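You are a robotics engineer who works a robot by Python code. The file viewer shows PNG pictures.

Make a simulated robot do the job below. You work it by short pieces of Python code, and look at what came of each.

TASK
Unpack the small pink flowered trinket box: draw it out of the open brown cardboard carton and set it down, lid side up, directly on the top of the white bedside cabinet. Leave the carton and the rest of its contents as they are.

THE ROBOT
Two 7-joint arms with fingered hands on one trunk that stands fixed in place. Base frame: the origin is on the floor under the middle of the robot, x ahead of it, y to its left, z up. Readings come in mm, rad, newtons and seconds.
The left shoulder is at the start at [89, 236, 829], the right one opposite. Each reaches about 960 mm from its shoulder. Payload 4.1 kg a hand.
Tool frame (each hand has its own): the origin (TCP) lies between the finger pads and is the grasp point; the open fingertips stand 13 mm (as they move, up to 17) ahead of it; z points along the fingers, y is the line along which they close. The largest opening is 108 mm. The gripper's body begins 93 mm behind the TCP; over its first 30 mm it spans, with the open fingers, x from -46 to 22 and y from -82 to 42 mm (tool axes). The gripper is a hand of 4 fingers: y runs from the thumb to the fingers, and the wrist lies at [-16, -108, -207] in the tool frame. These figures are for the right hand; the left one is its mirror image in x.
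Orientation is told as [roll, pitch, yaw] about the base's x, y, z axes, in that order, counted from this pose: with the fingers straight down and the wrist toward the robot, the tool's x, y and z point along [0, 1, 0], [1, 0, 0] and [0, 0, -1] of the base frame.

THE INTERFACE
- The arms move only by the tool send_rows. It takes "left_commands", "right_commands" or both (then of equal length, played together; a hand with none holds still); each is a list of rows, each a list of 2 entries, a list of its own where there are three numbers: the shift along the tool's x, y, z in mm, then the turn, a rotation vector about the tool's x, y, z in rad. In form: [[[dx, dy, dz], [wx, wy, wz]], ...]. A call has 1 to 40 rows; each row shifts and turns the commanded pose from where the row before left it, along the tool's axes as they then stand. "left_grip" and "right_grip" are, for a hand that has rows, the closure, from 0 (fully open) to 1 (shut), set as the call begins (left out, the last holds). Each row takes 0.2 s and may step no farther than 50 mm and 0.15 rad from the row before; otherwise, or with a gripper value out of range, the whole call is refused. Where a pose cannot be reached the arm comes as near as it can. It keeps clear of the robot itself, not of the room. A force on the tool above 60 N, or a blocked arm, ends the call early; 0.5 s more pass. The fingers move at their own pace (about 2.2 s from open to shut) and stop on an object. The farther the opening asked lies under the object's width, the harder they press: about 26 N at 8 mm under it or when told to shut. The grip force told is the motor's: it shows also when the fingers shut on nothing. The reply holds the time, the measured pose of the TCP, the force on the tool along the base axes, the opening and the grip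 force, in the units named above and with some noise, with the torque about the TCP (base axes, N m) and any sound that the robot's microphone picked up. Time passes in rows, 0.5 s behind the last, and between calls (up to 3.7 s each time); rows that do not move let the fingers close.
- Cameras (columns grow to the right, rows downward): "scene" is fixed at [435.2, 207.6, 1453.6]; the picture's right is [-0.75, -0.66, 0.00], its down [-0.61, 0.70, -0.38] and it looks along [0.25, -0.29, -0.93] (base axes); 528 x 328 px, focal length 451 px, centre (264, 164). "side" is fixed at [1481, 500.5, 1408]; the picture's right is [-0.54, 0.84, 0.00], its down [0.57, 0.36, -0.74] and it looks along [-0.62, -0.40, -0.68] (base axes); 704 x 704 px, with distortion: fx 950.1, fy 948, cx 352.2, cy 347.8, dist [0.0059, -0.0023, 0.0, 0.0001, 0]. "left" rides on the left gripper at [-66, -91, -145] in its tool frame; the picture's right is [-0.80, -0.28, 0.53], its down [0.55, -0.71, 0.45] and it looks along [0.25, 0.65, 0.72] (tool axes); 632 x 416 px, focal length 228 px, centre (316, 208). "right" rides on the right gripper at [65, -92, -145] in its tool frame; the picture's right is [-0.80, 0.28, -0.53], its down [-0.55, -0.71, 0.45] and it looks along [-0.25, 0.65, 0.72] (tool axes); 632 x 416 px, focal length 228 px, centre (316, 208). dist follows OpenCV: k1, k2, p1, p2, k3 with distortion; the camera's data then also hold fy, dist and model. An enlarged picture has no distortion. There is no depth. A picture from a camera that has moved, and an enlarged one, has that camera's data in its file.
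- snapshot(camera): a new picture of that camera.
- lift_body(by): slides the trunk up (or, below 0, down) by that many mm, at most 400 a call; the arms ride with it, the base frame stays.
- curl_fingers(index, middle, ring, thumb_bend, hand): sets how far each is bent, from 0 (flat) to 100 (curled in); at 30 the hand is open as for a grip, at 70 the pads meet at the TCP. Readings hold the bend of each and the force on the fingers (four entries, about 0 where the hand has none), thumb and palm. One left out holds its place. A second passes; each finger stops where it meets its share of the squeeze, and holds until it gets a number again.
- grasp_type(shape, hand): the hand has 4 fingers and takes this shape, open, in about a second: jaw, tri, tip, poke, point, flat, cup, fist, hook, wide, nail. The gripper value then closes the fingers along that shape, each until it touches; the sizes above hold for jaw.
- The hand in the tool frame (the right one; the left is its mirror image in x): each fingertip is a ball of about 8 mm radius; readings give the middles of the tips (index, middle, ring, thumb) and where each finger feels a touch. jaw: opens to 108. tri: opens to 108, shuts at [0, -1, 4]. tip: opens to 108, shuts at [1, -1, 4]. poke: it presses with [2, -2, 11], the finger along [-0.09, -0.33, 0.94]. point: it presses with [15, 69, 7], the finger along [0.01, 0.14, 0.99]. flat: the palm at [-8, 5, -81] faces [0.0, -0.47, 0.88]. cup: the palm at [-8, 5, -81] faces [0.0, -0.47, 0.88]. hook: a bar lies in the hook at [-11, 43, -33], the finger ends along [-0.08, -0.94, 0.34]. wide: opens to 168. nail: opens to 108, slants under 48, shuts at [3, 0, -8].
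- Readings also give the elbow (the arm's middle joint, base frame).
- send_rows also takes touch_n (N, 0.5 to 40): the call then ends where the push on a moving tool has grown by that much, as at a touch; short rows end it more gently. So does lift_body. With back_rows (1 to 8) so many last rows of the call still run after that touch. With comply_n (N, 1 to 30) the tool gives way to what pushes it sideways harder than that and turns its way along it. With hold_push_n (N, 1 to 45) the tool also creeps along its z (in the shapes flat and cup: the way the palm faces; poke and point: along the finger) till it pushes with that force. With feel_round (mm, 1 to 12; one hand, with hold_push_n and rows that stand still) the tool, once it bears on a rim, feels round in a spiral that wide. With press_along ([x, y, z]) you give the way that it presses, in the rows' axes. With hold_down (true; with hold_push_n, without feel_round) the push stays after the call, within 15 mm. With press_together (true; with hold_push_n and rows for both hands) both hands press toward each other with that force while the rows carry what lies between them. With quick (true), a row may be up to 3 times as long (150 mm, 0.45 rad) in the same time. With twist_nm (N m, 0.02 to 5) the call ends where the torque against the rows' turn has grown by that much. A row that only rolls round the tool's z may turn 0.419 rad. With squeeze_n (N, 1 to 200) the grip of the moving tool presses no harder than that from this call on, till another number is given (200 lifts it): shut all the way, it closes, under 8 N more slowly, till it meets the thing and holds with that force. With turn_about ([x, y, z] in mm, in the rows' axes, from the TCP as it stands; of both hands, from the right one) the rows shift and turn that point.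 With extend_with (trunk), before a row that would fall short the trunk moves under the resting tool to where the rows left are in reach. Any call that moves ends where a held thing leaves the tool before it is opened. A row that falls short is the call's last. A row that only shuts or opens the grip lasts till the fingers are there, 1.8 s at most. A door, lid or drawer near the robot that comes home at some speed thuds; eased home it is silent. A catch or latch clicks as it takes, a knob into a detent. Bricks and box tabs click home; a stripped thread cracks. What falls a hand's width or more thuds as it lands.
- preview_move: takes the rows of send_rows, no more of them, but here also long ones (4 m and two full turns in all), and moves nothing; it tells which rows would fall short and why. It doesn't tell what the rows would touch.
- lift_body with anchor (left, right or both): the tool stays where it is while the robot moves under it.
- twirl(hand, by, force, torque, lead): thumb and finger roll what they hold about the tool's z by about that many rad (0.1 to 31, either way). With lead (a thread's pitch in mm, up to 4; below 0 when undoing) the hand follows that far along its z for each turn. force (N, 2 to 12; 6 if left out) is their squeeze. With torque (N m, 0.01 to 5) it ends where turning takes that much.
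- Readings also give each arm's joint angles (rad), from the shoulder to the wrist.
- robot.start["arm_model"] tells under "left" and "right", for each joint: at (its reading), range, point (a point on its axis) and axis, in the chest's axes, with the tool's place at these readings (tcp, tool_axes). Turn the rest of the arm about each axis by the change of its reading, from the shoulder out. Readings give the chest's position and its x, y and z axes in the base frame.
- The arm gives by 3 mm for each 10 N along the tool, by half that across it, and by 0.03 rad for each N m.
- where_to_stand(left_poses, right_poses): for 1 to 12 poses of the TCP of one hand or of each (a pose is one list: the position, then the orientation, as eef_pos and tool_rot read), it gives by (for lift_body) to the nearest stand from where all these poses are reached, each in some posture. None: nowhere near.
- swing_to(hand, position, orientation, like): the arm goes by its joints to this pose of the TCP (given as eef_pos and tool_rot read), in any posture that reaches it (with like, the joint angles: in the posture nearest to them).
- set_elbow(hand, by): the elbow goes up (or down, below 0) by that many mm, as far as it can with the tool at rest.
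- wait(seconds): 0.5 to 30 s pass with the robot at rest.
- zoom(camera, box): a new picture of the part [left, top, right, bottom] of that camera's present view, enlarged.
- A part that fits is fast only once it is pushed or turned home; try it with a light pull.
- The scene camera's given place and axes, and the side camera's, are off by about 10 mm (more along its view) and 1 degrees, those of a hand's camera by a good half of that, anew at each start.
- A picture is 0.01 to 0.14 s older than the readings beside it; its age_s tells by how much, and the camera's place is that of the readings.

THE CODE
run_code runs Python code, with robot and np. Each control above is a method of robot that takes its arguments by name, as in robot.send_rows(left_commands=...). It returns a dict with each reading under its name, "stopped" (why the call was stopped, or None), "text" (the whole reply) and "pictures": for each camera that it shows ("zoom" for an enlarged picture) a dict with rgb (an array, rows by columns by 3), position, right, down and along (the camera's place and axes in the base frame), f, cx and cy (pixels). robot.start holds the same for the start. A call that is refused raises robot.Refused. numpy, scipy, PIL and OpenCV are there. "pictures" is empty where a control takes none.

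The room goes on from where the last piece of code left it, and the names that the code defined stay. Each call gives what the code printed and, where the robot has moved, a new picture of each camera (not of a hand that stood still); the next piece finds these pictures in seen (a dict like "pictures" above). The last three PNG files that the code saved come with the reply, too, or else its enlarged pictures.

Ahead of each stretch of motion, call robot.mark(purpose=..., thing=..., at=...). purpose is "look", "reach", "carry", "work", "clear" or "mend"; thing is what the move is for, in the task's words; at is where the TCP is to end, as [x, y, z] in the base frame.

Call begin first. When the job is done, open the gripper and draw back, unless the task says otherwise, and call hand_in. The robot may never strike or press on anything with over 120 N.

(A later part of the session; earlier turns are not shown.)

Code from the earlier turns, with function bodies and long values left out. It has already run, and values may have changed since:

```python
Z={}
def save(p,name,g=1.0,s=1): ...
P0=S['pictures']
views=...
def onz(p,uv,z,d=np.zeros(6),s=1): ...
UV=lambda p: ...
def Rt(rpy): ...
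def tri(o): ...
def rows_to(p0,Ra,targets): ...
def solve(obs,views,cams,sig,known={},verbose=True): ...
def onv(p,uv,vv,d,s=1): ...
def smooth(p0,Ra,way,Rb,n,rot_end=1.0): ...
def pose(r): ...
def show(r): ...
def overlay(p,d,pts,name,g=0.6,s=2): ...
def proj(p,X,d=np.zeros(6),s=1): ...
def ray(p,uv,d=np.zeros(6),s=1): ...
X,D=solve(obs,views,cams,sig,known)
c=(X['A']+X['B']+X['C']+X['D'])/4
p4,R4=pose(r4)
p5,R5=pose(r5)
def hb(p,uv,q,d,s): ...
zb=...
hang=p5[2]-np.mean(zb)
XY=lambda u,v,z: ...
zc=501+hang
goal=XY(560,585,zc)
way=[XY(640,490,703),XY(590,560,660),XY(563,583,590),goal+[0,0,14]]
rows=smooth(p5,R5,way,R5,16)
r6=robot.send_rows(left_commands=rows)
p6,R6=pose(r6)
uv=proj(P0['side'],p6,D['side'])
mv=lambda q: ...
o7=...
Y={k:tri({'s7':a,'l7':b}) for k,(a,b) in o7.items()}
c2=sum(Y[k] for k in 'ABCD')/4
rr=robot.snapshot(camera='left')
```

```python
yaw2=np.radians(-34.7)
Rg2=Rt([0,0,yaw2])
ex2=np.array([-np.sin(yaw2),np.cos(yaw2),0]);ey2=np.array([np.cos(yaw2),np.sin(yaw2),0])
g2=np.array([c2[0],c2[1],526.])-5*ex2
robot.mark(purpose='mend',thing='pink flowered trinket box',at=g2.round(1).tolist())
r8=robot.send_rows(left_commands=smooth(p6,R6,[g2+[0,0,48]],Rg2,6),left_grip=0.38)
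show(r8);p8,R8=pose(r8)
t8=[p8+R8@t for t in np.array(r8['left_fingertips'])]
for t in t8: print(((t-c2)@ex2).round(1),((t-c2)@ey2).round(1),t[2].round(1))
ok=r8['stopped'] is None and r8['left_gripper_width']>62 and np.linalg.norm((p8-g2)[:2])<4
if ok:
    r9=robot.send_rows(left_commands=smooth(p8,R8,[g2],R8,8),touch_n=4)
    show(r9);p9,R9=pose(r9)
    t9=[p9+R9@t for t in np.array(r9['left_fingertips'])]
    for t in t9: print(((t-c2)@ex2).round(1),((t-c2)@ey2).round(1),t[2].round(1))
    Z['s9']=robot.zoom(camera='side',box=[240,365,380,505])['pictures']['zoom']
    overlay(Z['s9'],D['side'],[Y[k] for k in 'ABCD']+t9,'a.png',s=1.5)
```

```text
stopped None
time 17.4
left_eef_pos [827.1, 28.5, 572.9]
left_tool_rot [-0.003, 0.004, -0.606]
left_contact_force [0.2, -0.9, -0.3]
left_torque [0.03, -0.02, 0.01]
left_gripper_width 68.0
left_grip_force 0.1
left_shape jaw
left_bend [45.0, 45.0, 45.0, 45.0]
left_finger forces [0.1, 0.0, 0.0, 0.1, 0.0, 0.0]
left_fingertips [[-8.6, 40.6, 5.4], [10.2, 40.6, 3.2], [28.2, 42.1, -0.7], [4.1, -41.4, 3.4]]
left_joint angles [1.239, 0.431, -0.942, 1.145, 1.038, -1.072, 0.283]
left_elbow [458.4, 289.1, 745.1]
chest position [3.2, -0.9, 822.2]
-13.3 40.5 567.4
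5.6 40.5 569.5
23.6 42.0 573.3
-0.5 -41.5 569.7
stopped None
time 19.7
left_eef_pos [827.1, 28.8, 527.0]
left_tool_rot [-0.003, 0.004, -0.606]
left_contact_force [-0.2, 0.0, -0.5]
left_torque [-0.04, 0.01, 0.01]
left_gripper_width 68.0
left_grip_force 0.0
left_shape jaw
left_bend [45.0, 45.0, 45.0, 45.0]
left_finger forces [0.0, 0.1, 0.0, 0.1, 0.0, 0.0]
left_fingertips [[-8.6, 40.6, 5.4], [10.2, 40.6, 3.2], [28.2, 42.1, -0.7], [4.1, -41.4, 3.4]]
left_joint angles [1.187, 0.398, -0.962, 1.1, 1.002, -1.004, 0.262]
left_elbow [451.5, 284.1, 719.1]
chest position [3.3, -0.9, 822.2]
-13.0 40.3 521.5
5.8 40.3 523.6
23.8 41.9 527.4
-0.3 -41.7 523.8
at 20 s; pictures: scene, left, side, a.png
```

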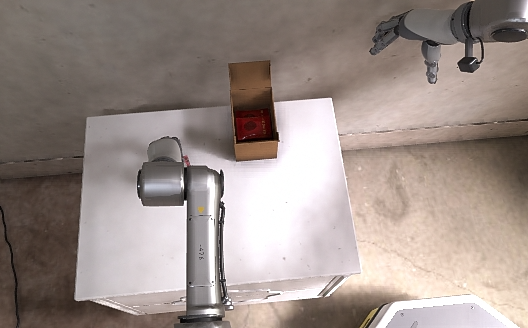

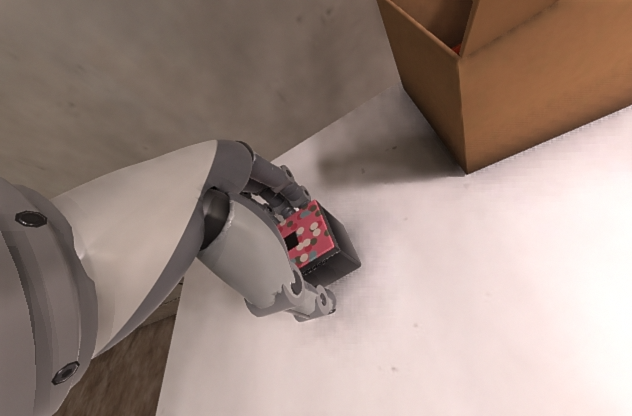

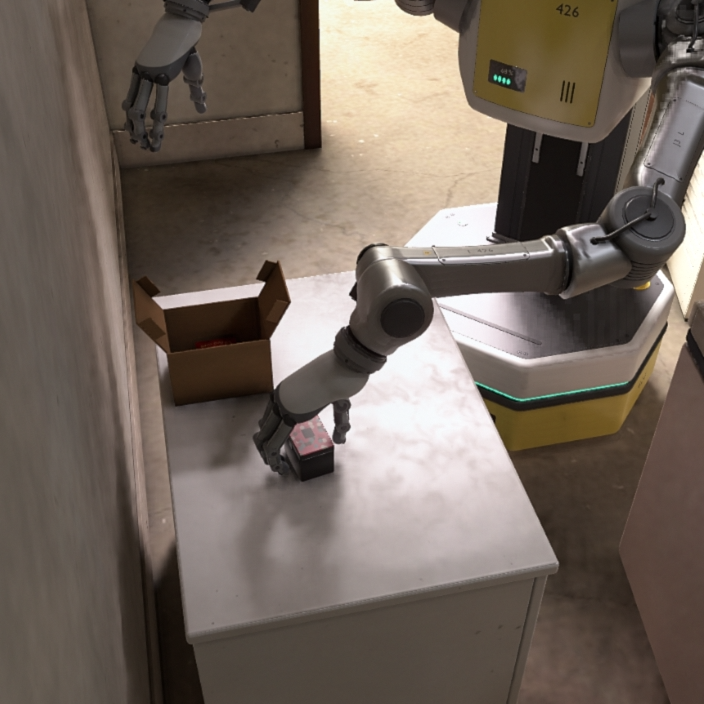

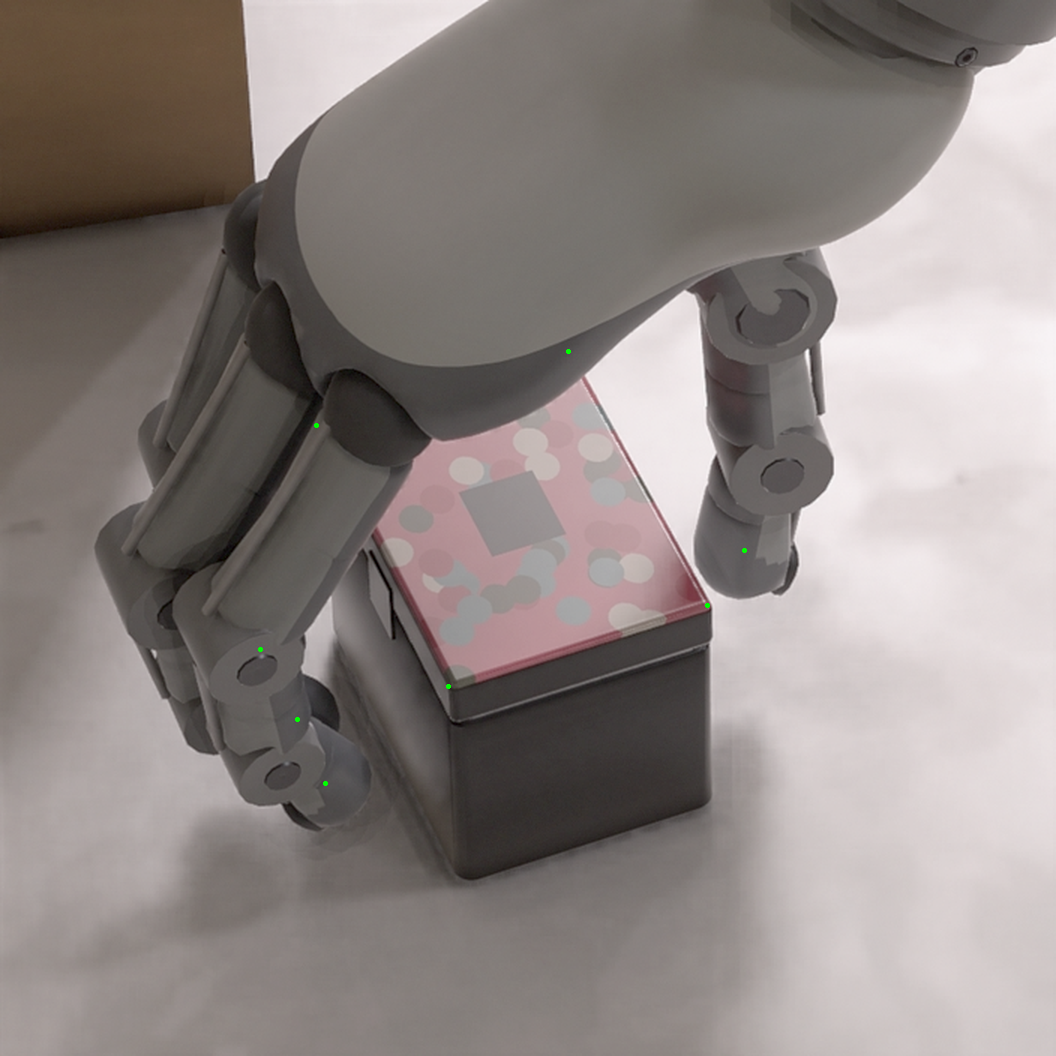

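```python
r10=robot.send_rows(left_commands=[[[0,0,0],[0,0,0]]],left_grip=1.0,squeeze_n=14)
show(r10);p10,R10=pose(r10)
if 38<r10['left_gripper_width']<48 and r10['left_finger forces'][4]>8:
    goal2=np.array([goal[0],goal[1],p10[2]])
    robot.mark(purpose='mend',thing='pink flowered trinket box',at=goal2.round(1).tolist())
    r11=robot.send_rows(left_commands=smooth(p10,R10,[p10+[-2,-1,15],(p10+goal2)/2+[0,0,25],goal2+[0,0,18]],R10,7))
    show(r11);p11,R11=pose(r11)
    Z['s11']=robot.zoom(camera='side',box=[240,350,380,490])['pictures']['zoom']
    mv=lambda q:p11+R11@R10.T@(q-p10)
    overlay(Z['s11'],D['side'],[mv(Y[k]) for k in 'ABCD'],'a.png',s=1.5)
```

```text
stopped None
time 21.2
left_eef_pos [827.5, 28.8, 527.1]
left_tool_rot [-0.003, 0.004, -0.606]
left_contact_force [0.2, -0.4, -0.4]
left_mean force [0.01, 0.0, 0.1]
left_torque [0.04, 0.01, -0.03]
left_gripper_width 41.6
left_grip_force 14.2
left_shape jaw
left_bend [56.0, 57.0, 57.0, 54.0]
left_finger forces [2.1, 1.0, 0.7, 0.0, 3.9, 0.0]
left_fingertips [[-9.4, 26.1, 4.5], [10.6, 25.4, 3.8], [27.7, 24.6, 0.6], [3.1, -33.1, 2.9]]
left_touch [[-9.1, 19.9, 4.9], [9.9, 18.8, 3.9], [26.7, 19.1, 0.3], [2.4, -27.5, 2.4]]
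left_joint angles [1.187, 0.398, -0.962, 1.098, 1.002, -1.004, 0.262]
left_elbow [451.5, 284.1, 719.1]
chest position [3.3, -0.9, 822.2]
left_touch: [[-9.1, 19.9, 4.9], [9.9, 18.8, 3.9], [26.7, 19.1, 0.3], [2.4, -27.5, 2.4]]
at 21 s; pictures: scene, left, side
```

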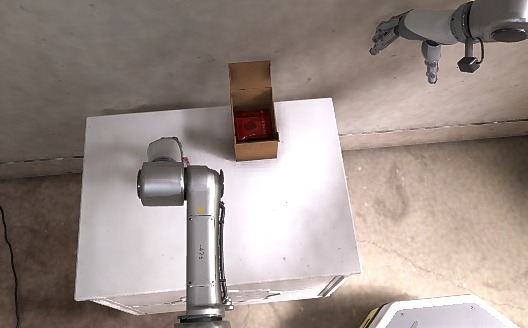

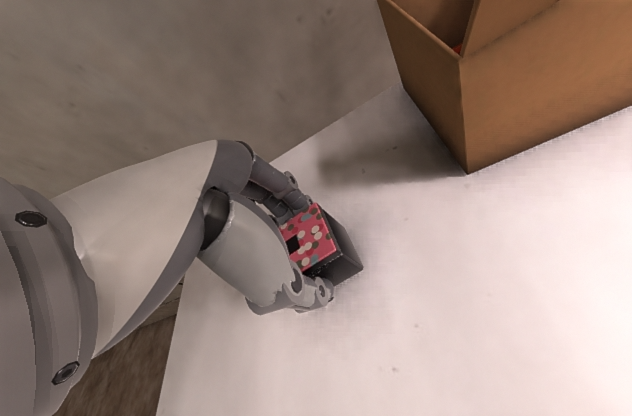

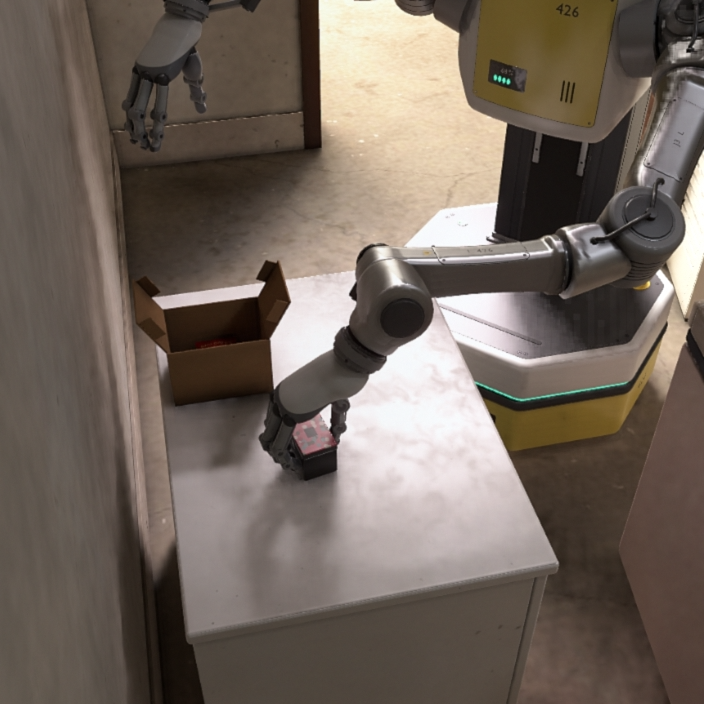

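```python
r10b=robot.wait(seconds=0.5)
show(r10b)
Z['s10']=robot.zoom(camera='side',box=[240,365,380,505])['pictures']['zoom']
overlay(Z['s10'],D['side'],[Y[k] for k in 'ABCD'],'a.png',s=1.5)
```

```text
stopped None
time 21.7
left_eef_pos [827.5, 28.8, 527.0]
left_tool_rot [-0.003, 0.004, -0.606]
left_contact_force [-0.1, 0.3, -0.3]
left_mean force [0.22, 0.01, -0.34]
left_torque [-0.01, 0.01, -0.02]
left_gripper_width 38.3
left_grip_force 13.7
left_shape jaw
left_bend [57.0, 57.0, 57.0, 55.0]
left_finger forces [7.2, 5.0, 1.9, 0.0, 13.9, 0.0]
left_fingertips [[-8.8, 24.9, 3.1], [9.3, 24.6, 3.7], [27.7, 24.6, 0.1], [3.5, -30.7, 2.5]]
left_touch [[-9.0, 20.1, 4.2], [9.5, 19.5, 3.9], [26.2, 19.3, -0.3], [2.9, -26.0, 3.0]]
left_joint angles [1.187, 0.398, -0.962, 1.098, 1.002, -1.004, 0.262]
left_elbow [451.5, 284.1, 719.1]
chest position [3.3, -0.9, 822.2]
left_touch: [[-9.0, 20.1, 4.2], [9.5, 19.5, 3.9], [26.2, 19.3, -0.3], [2.9, -26.0, 3.0]]
at 22 s; pictures: scene, left, side, a.png
```

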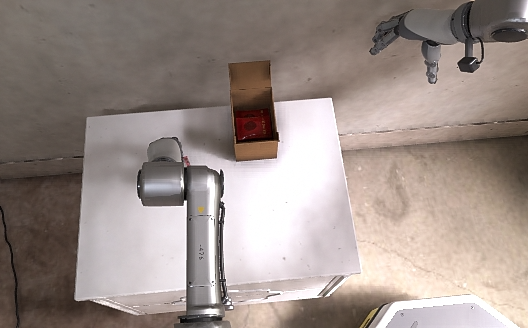

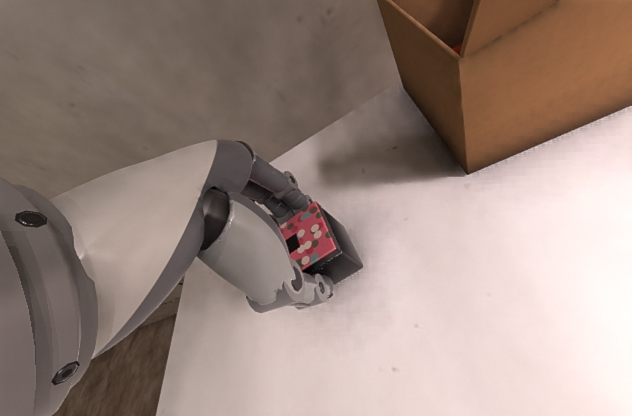

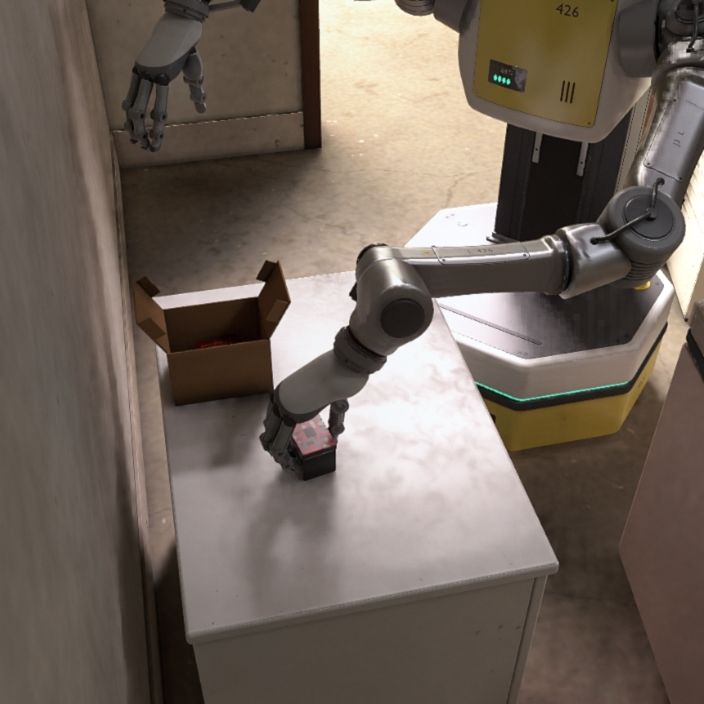

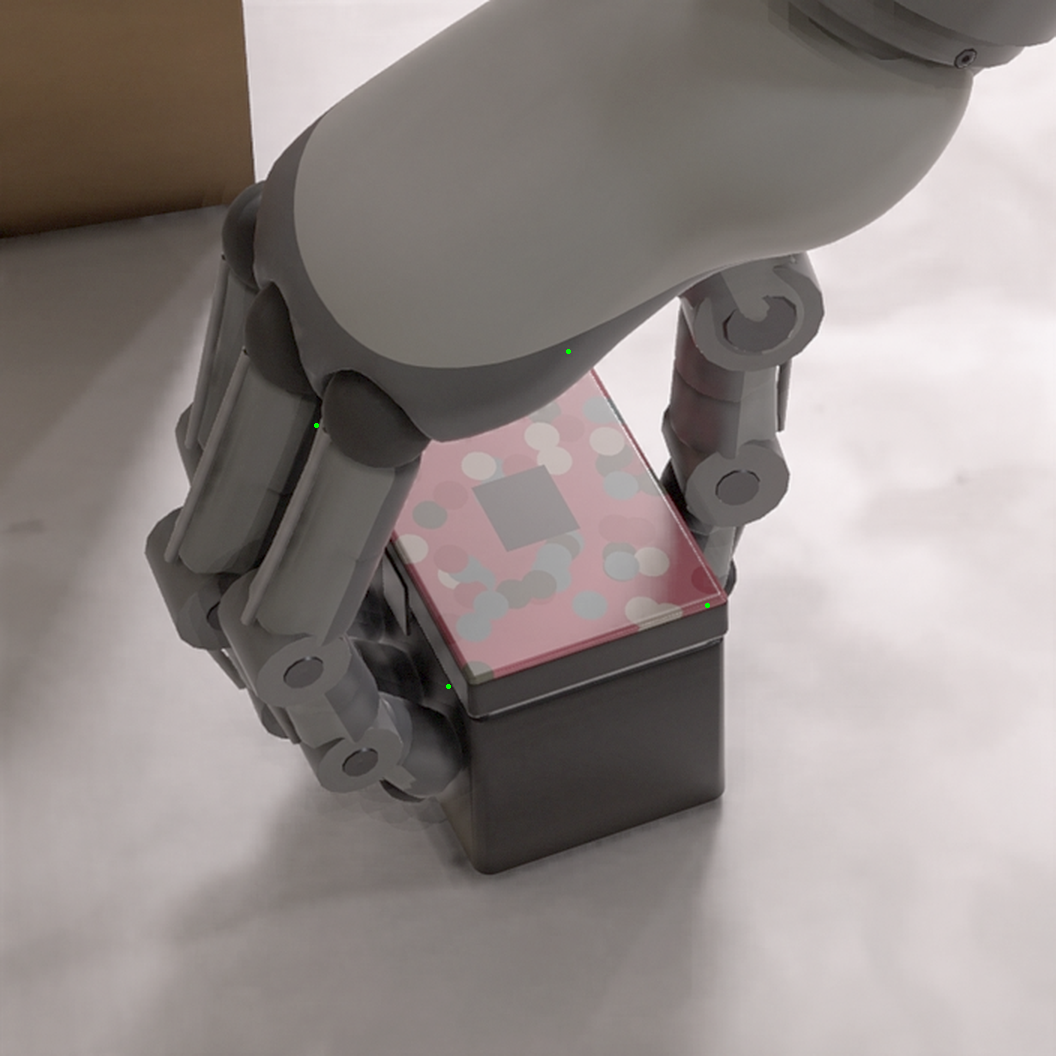

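```python
p10,R10=pose(r10b)
goal2=np.array([goal[0],goal[1],p10[2]])
robot.mark(purpose='mend',thing='pink flowered trinket box',at=goal2.round(1).tolist())
r11=robot.send_rows(left_commands=smooth(p10,R10,[p10+[-2,-1,14],(p10+goal2)/2+[0,0,24],goal2+[0,0,14]],R10,8))
show(r11);p11,R11=pose(r11)
Z['s11']=robot.zoom(camera='side',box=[240,350,380,490])['pictures']['zoom']
save(Z['s11'],'a.png',0.6,1.2)
if r11['stopped'] is None:
    dz=p11[2]-p10[2]+3
    n=int(np.ceil(dz/2.5))
    step=(R11.T@np.array([0,0,-dz/n])).tolist()
    r12=robot.send_rows(left_commands=[[step,[0,0,0]]]*n,touch_n=2.5)
    show(r12);p12,R12=pose(r12)
    Z['s12']=robot.zoom(camera='side',box=[240,350,380,490])['pictures']['zoom']
    save(Z['s12'],'b.png',0.6,1.2)
```

```text
stopped None
time 23.8
left_eef_pos [809.9, 16.8, 540.7]
left_tool_rot [-0.001, 0.004, -0.604]
left_contact_force [1.2, -0.4, -0.8]
left_torque [0.0, -0.01, 0.02]
left_gripper_width 37.5
left_grip_force 13.2
left_shape jaw
left_bend [57.0, 57.0, 57.0, 55.0]
left_finger forces [7.4, 5.2, 1.9, 0.0, 14.3, 0.1]
left_fingertips [[-8.8, 24.9, 3.1], [9.3, 24.6, 3.7], [27.7, 24.6, 0.1], [3.5, -30.7, 2.5]]
left_touch [[-8.5, 20.2, 3.3], [8.5, 20.7, 4.4], [26.8, 18.8, 0.1], [3.1, -25.3, 2.9]]
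left_joint angles [1.182, 0.429, -0.977, 1.213, 0.974, -1.044, 0.353]
left_elbow [451.5, 296.9, 720.2]
chest position [4.7, -0.3, 824.2]
left_touch: [[-8.5, 20.2, 3.3], [8.5, 20.7, 4.4], [26.8, 18.8, 0.1], [3.1, -25.3, 2.9]]
stopped stopped in row 7 (left hand): the force on the tool changed by as much as was asked; the commanded pose now lies on the row's line, as far along as the tool got
time 26.0
left_eef_pos [808.8, 16.8, 525.9]
left_tool_rot [-0.002, 0.005, -0.605]
left_contact_force [-1.3, 0.1, 0.6]
left_torque [-0.01, 0.03, -0.06]
left_gripper_width 37.5
left_grip_force 13.9
left_shape jaw
left_bend [57.0, 57.0, 57.0, 55.0]
left_finger forces [7.0, 5.6, 1.8, 0.0, 14.6, 0.0]
left_fingertips [[-8.6, 25.5, 4.8], [10.3, 25.4, 4.6], [27.7, 24.6, 0.1], [3.5, -30.7, 2.5]]
left_touch [[-9.1, 20.0, 5.3], [10.4, 19.9, 4.6], [27.0, 18.7, -0.1], [2.9, -26.8, 3.6]]
left_joint angles [1.166, 0.415, -0.983, 1.192, 0.963, -1.021, 0.344]
left_elbow [450.8, 292.8, 714.3]
chest position [4.5, -0.3, 824.2]
left_touch: [[-9.1, 20.0, 5.3], [10.4, 19.9, 4.6], [27.0, 18.7, -0.1], [2.9, -26.8, 3.6]]
at 26 s; pictures: scene, left, side, a.png, b.png
```

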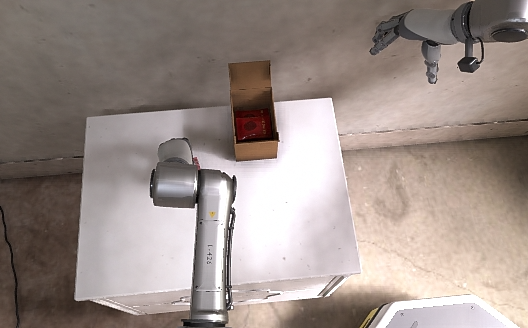

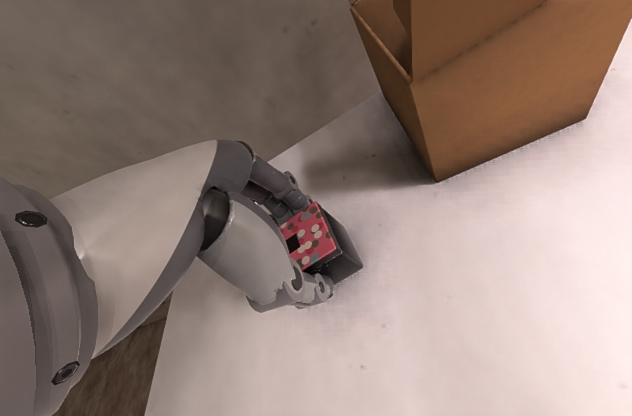

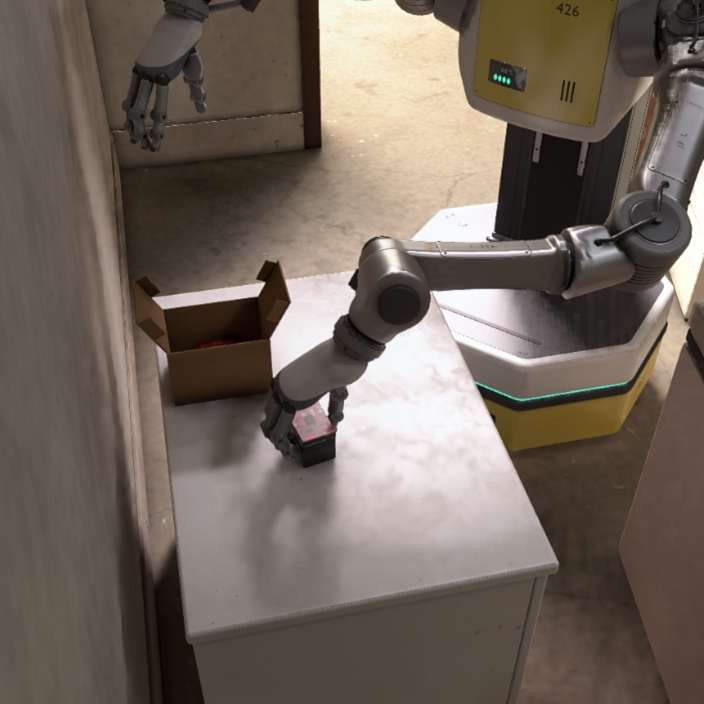

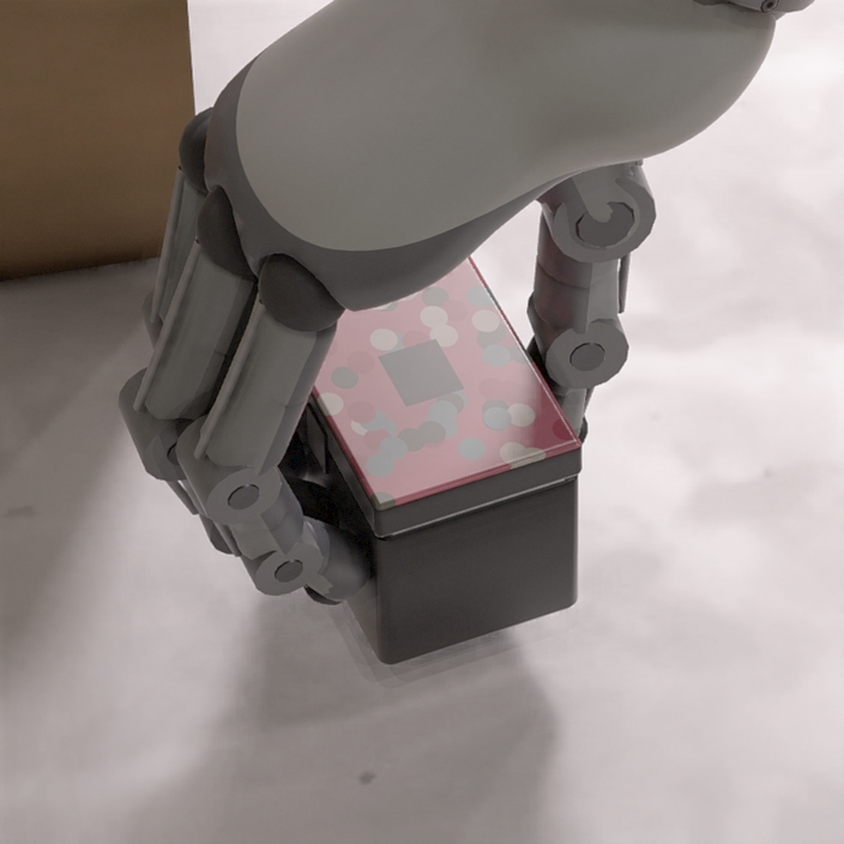

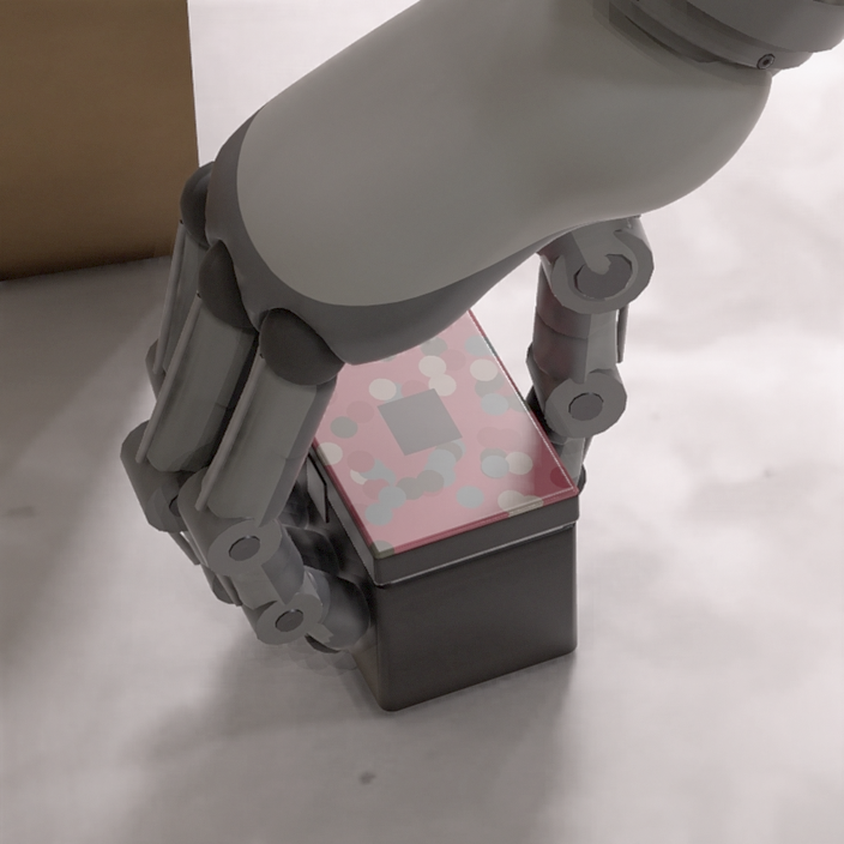

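```python
end=XY(470,600,690)
robot.mark(purpose='clear',thing='pink flowered trinket box',at=end.round(1).tolist())
r13=robot.send_rows(left_commands=[[[0,0,0],[0,0,0]]],left_grip=0.33)
print(r13['left_gripper_width'],r13['left_finger forces'],r13['stopped'])
p13,R13=pose(r13)
if r13['left_gripper_width']>60:
    r14=robot.send_rows(left_commands=smooth(p13,R13,[p13+[0,0,55],XY(535,590,635),end],R13,10),left_grip=0.0)
    show(r14)
    Z['s14']=robot.zoom(camera='side',box=[120,250,380,510])['pictures']['zoom']
    Z['c14']=robot.zoom(camera='scene',box=[220,85,295,165])['pictures']['zoom']
    Z['l14']=robot.snapshot(camera='left')['pictures']['left']
    overlay(Z['s14'],D['side'],[X[k] for k in ['rimFL','rimFR','rimNL','rimNR','botNL','flapNL','flapNR','flapFL','flapFR']],'a.png',s=1.5)
    save(Z['c14'],'b.png',0.55,2)
```

```text
72.6 [0.0, 0.0, 0.0, 0.0, 0.1, 0.1] None
stopped None
time 29.9
left_eef_pos [754.8, 92.1, 690.1]
left_tool_rot [0.001, 0.0, -0.603]
left_contact_force [0.1, -0.2, -0.4]
left_torque [0.02, 0.01, 0.0]
left_gripper_width 104.9
left_grip_force 0.0
left_shape jaw
left_bend [30.0, 30.0, 30.0, 32.0]
left_finger forces [0.1, 0.1, 0.0, 0.1, 0.0, 0.1]
left_fingertips [[-9.5, 61.8, 4.7], [10.1, 61.0, 4.0], [28.4, 62.6, 1.0], [6.7, -61.7, 1.5]]
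left_joint angles [1.239, 0.71, -0.822, 1.606, 1.131, -1.318, 0.436]
left_elbow [435.8, 388.8, 778.6]
chest position [3.7, -1.1, 819.0]
at 30 s; pictures: scene, left, side, a.png, b.png
```

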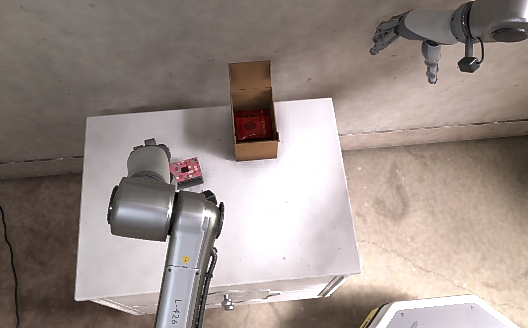

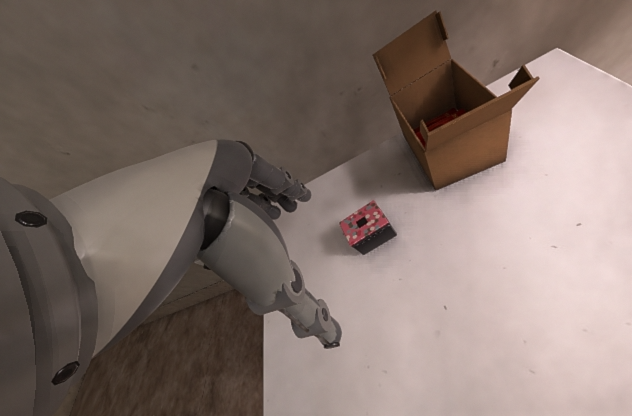

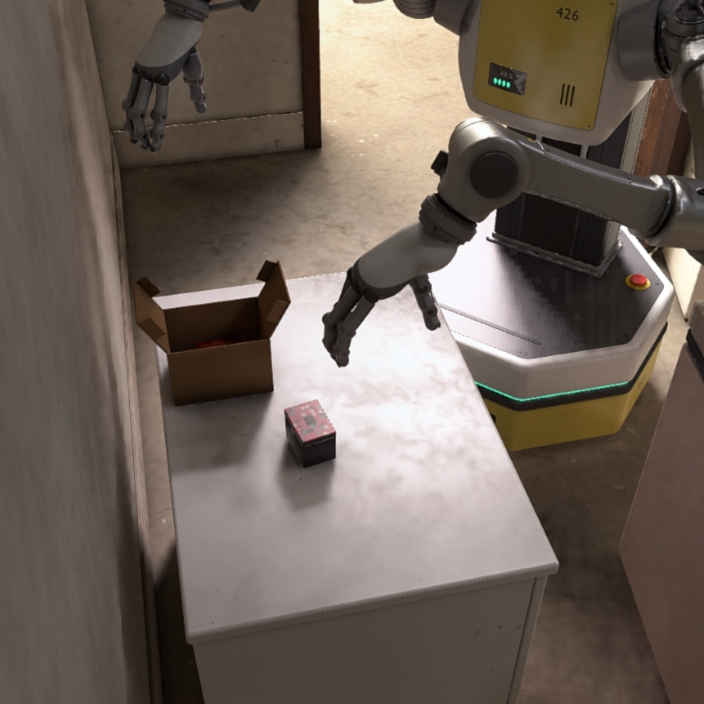

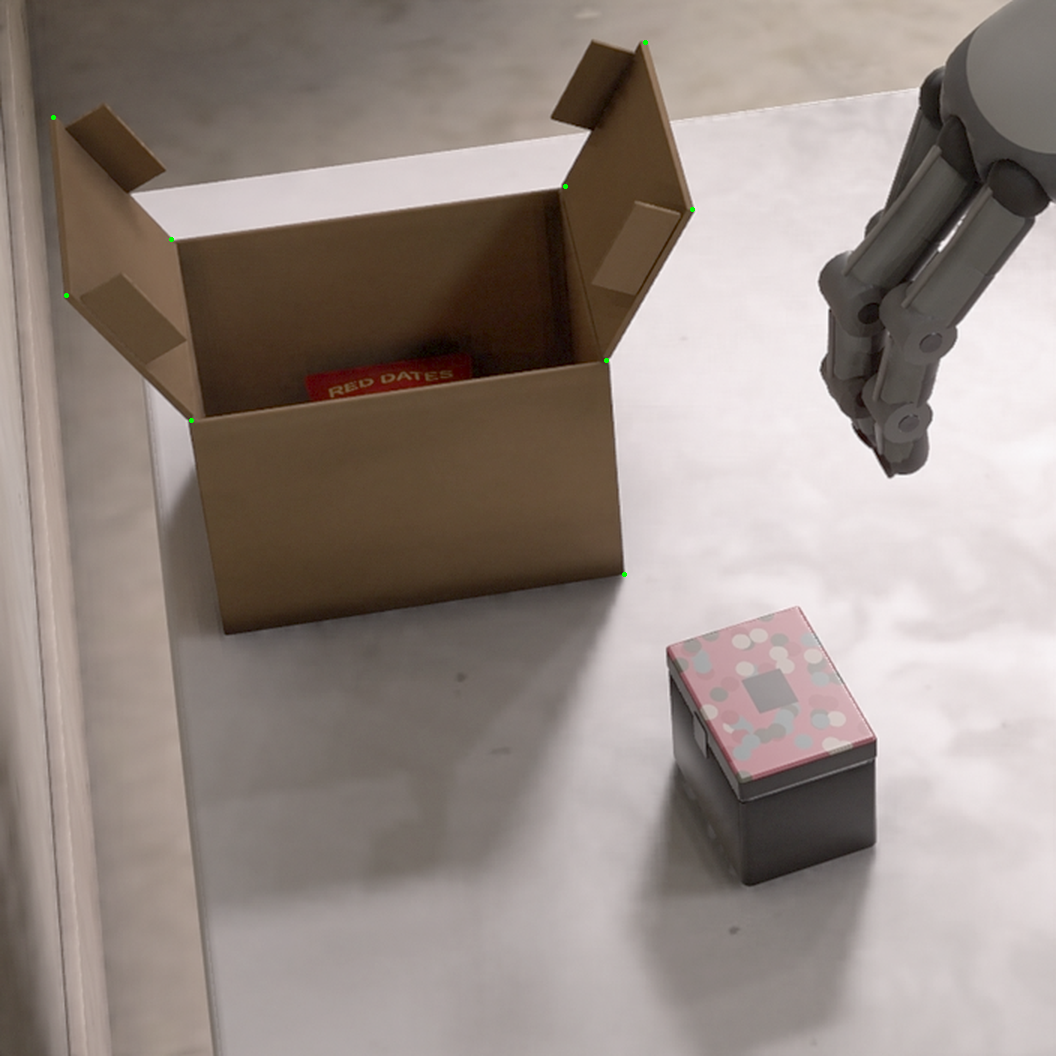

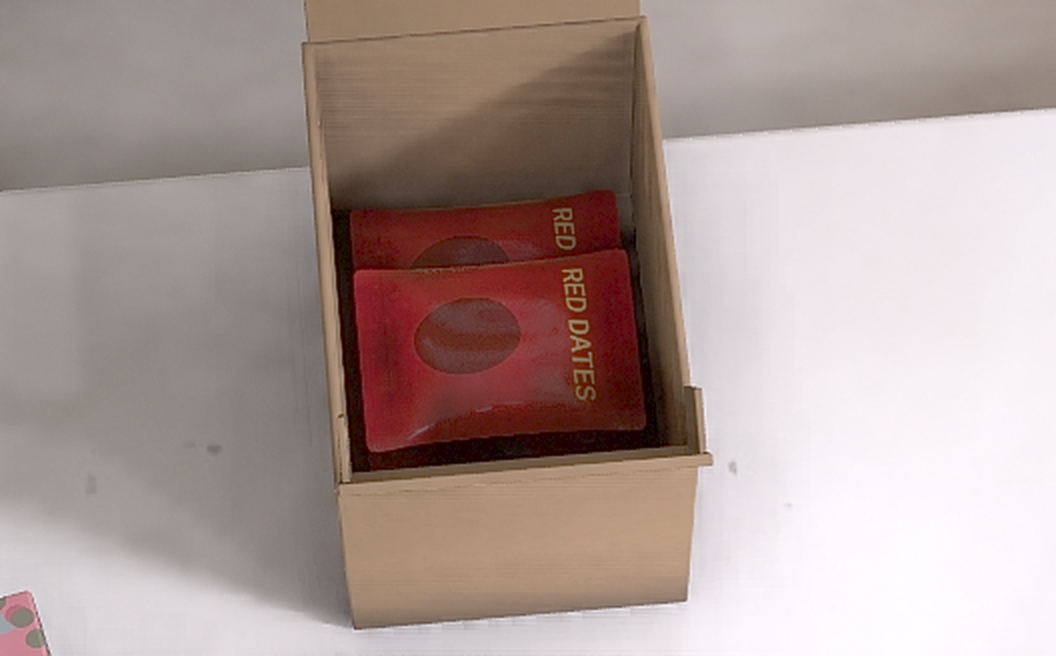

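Request:
hand_in()

```text
Handed in.
```

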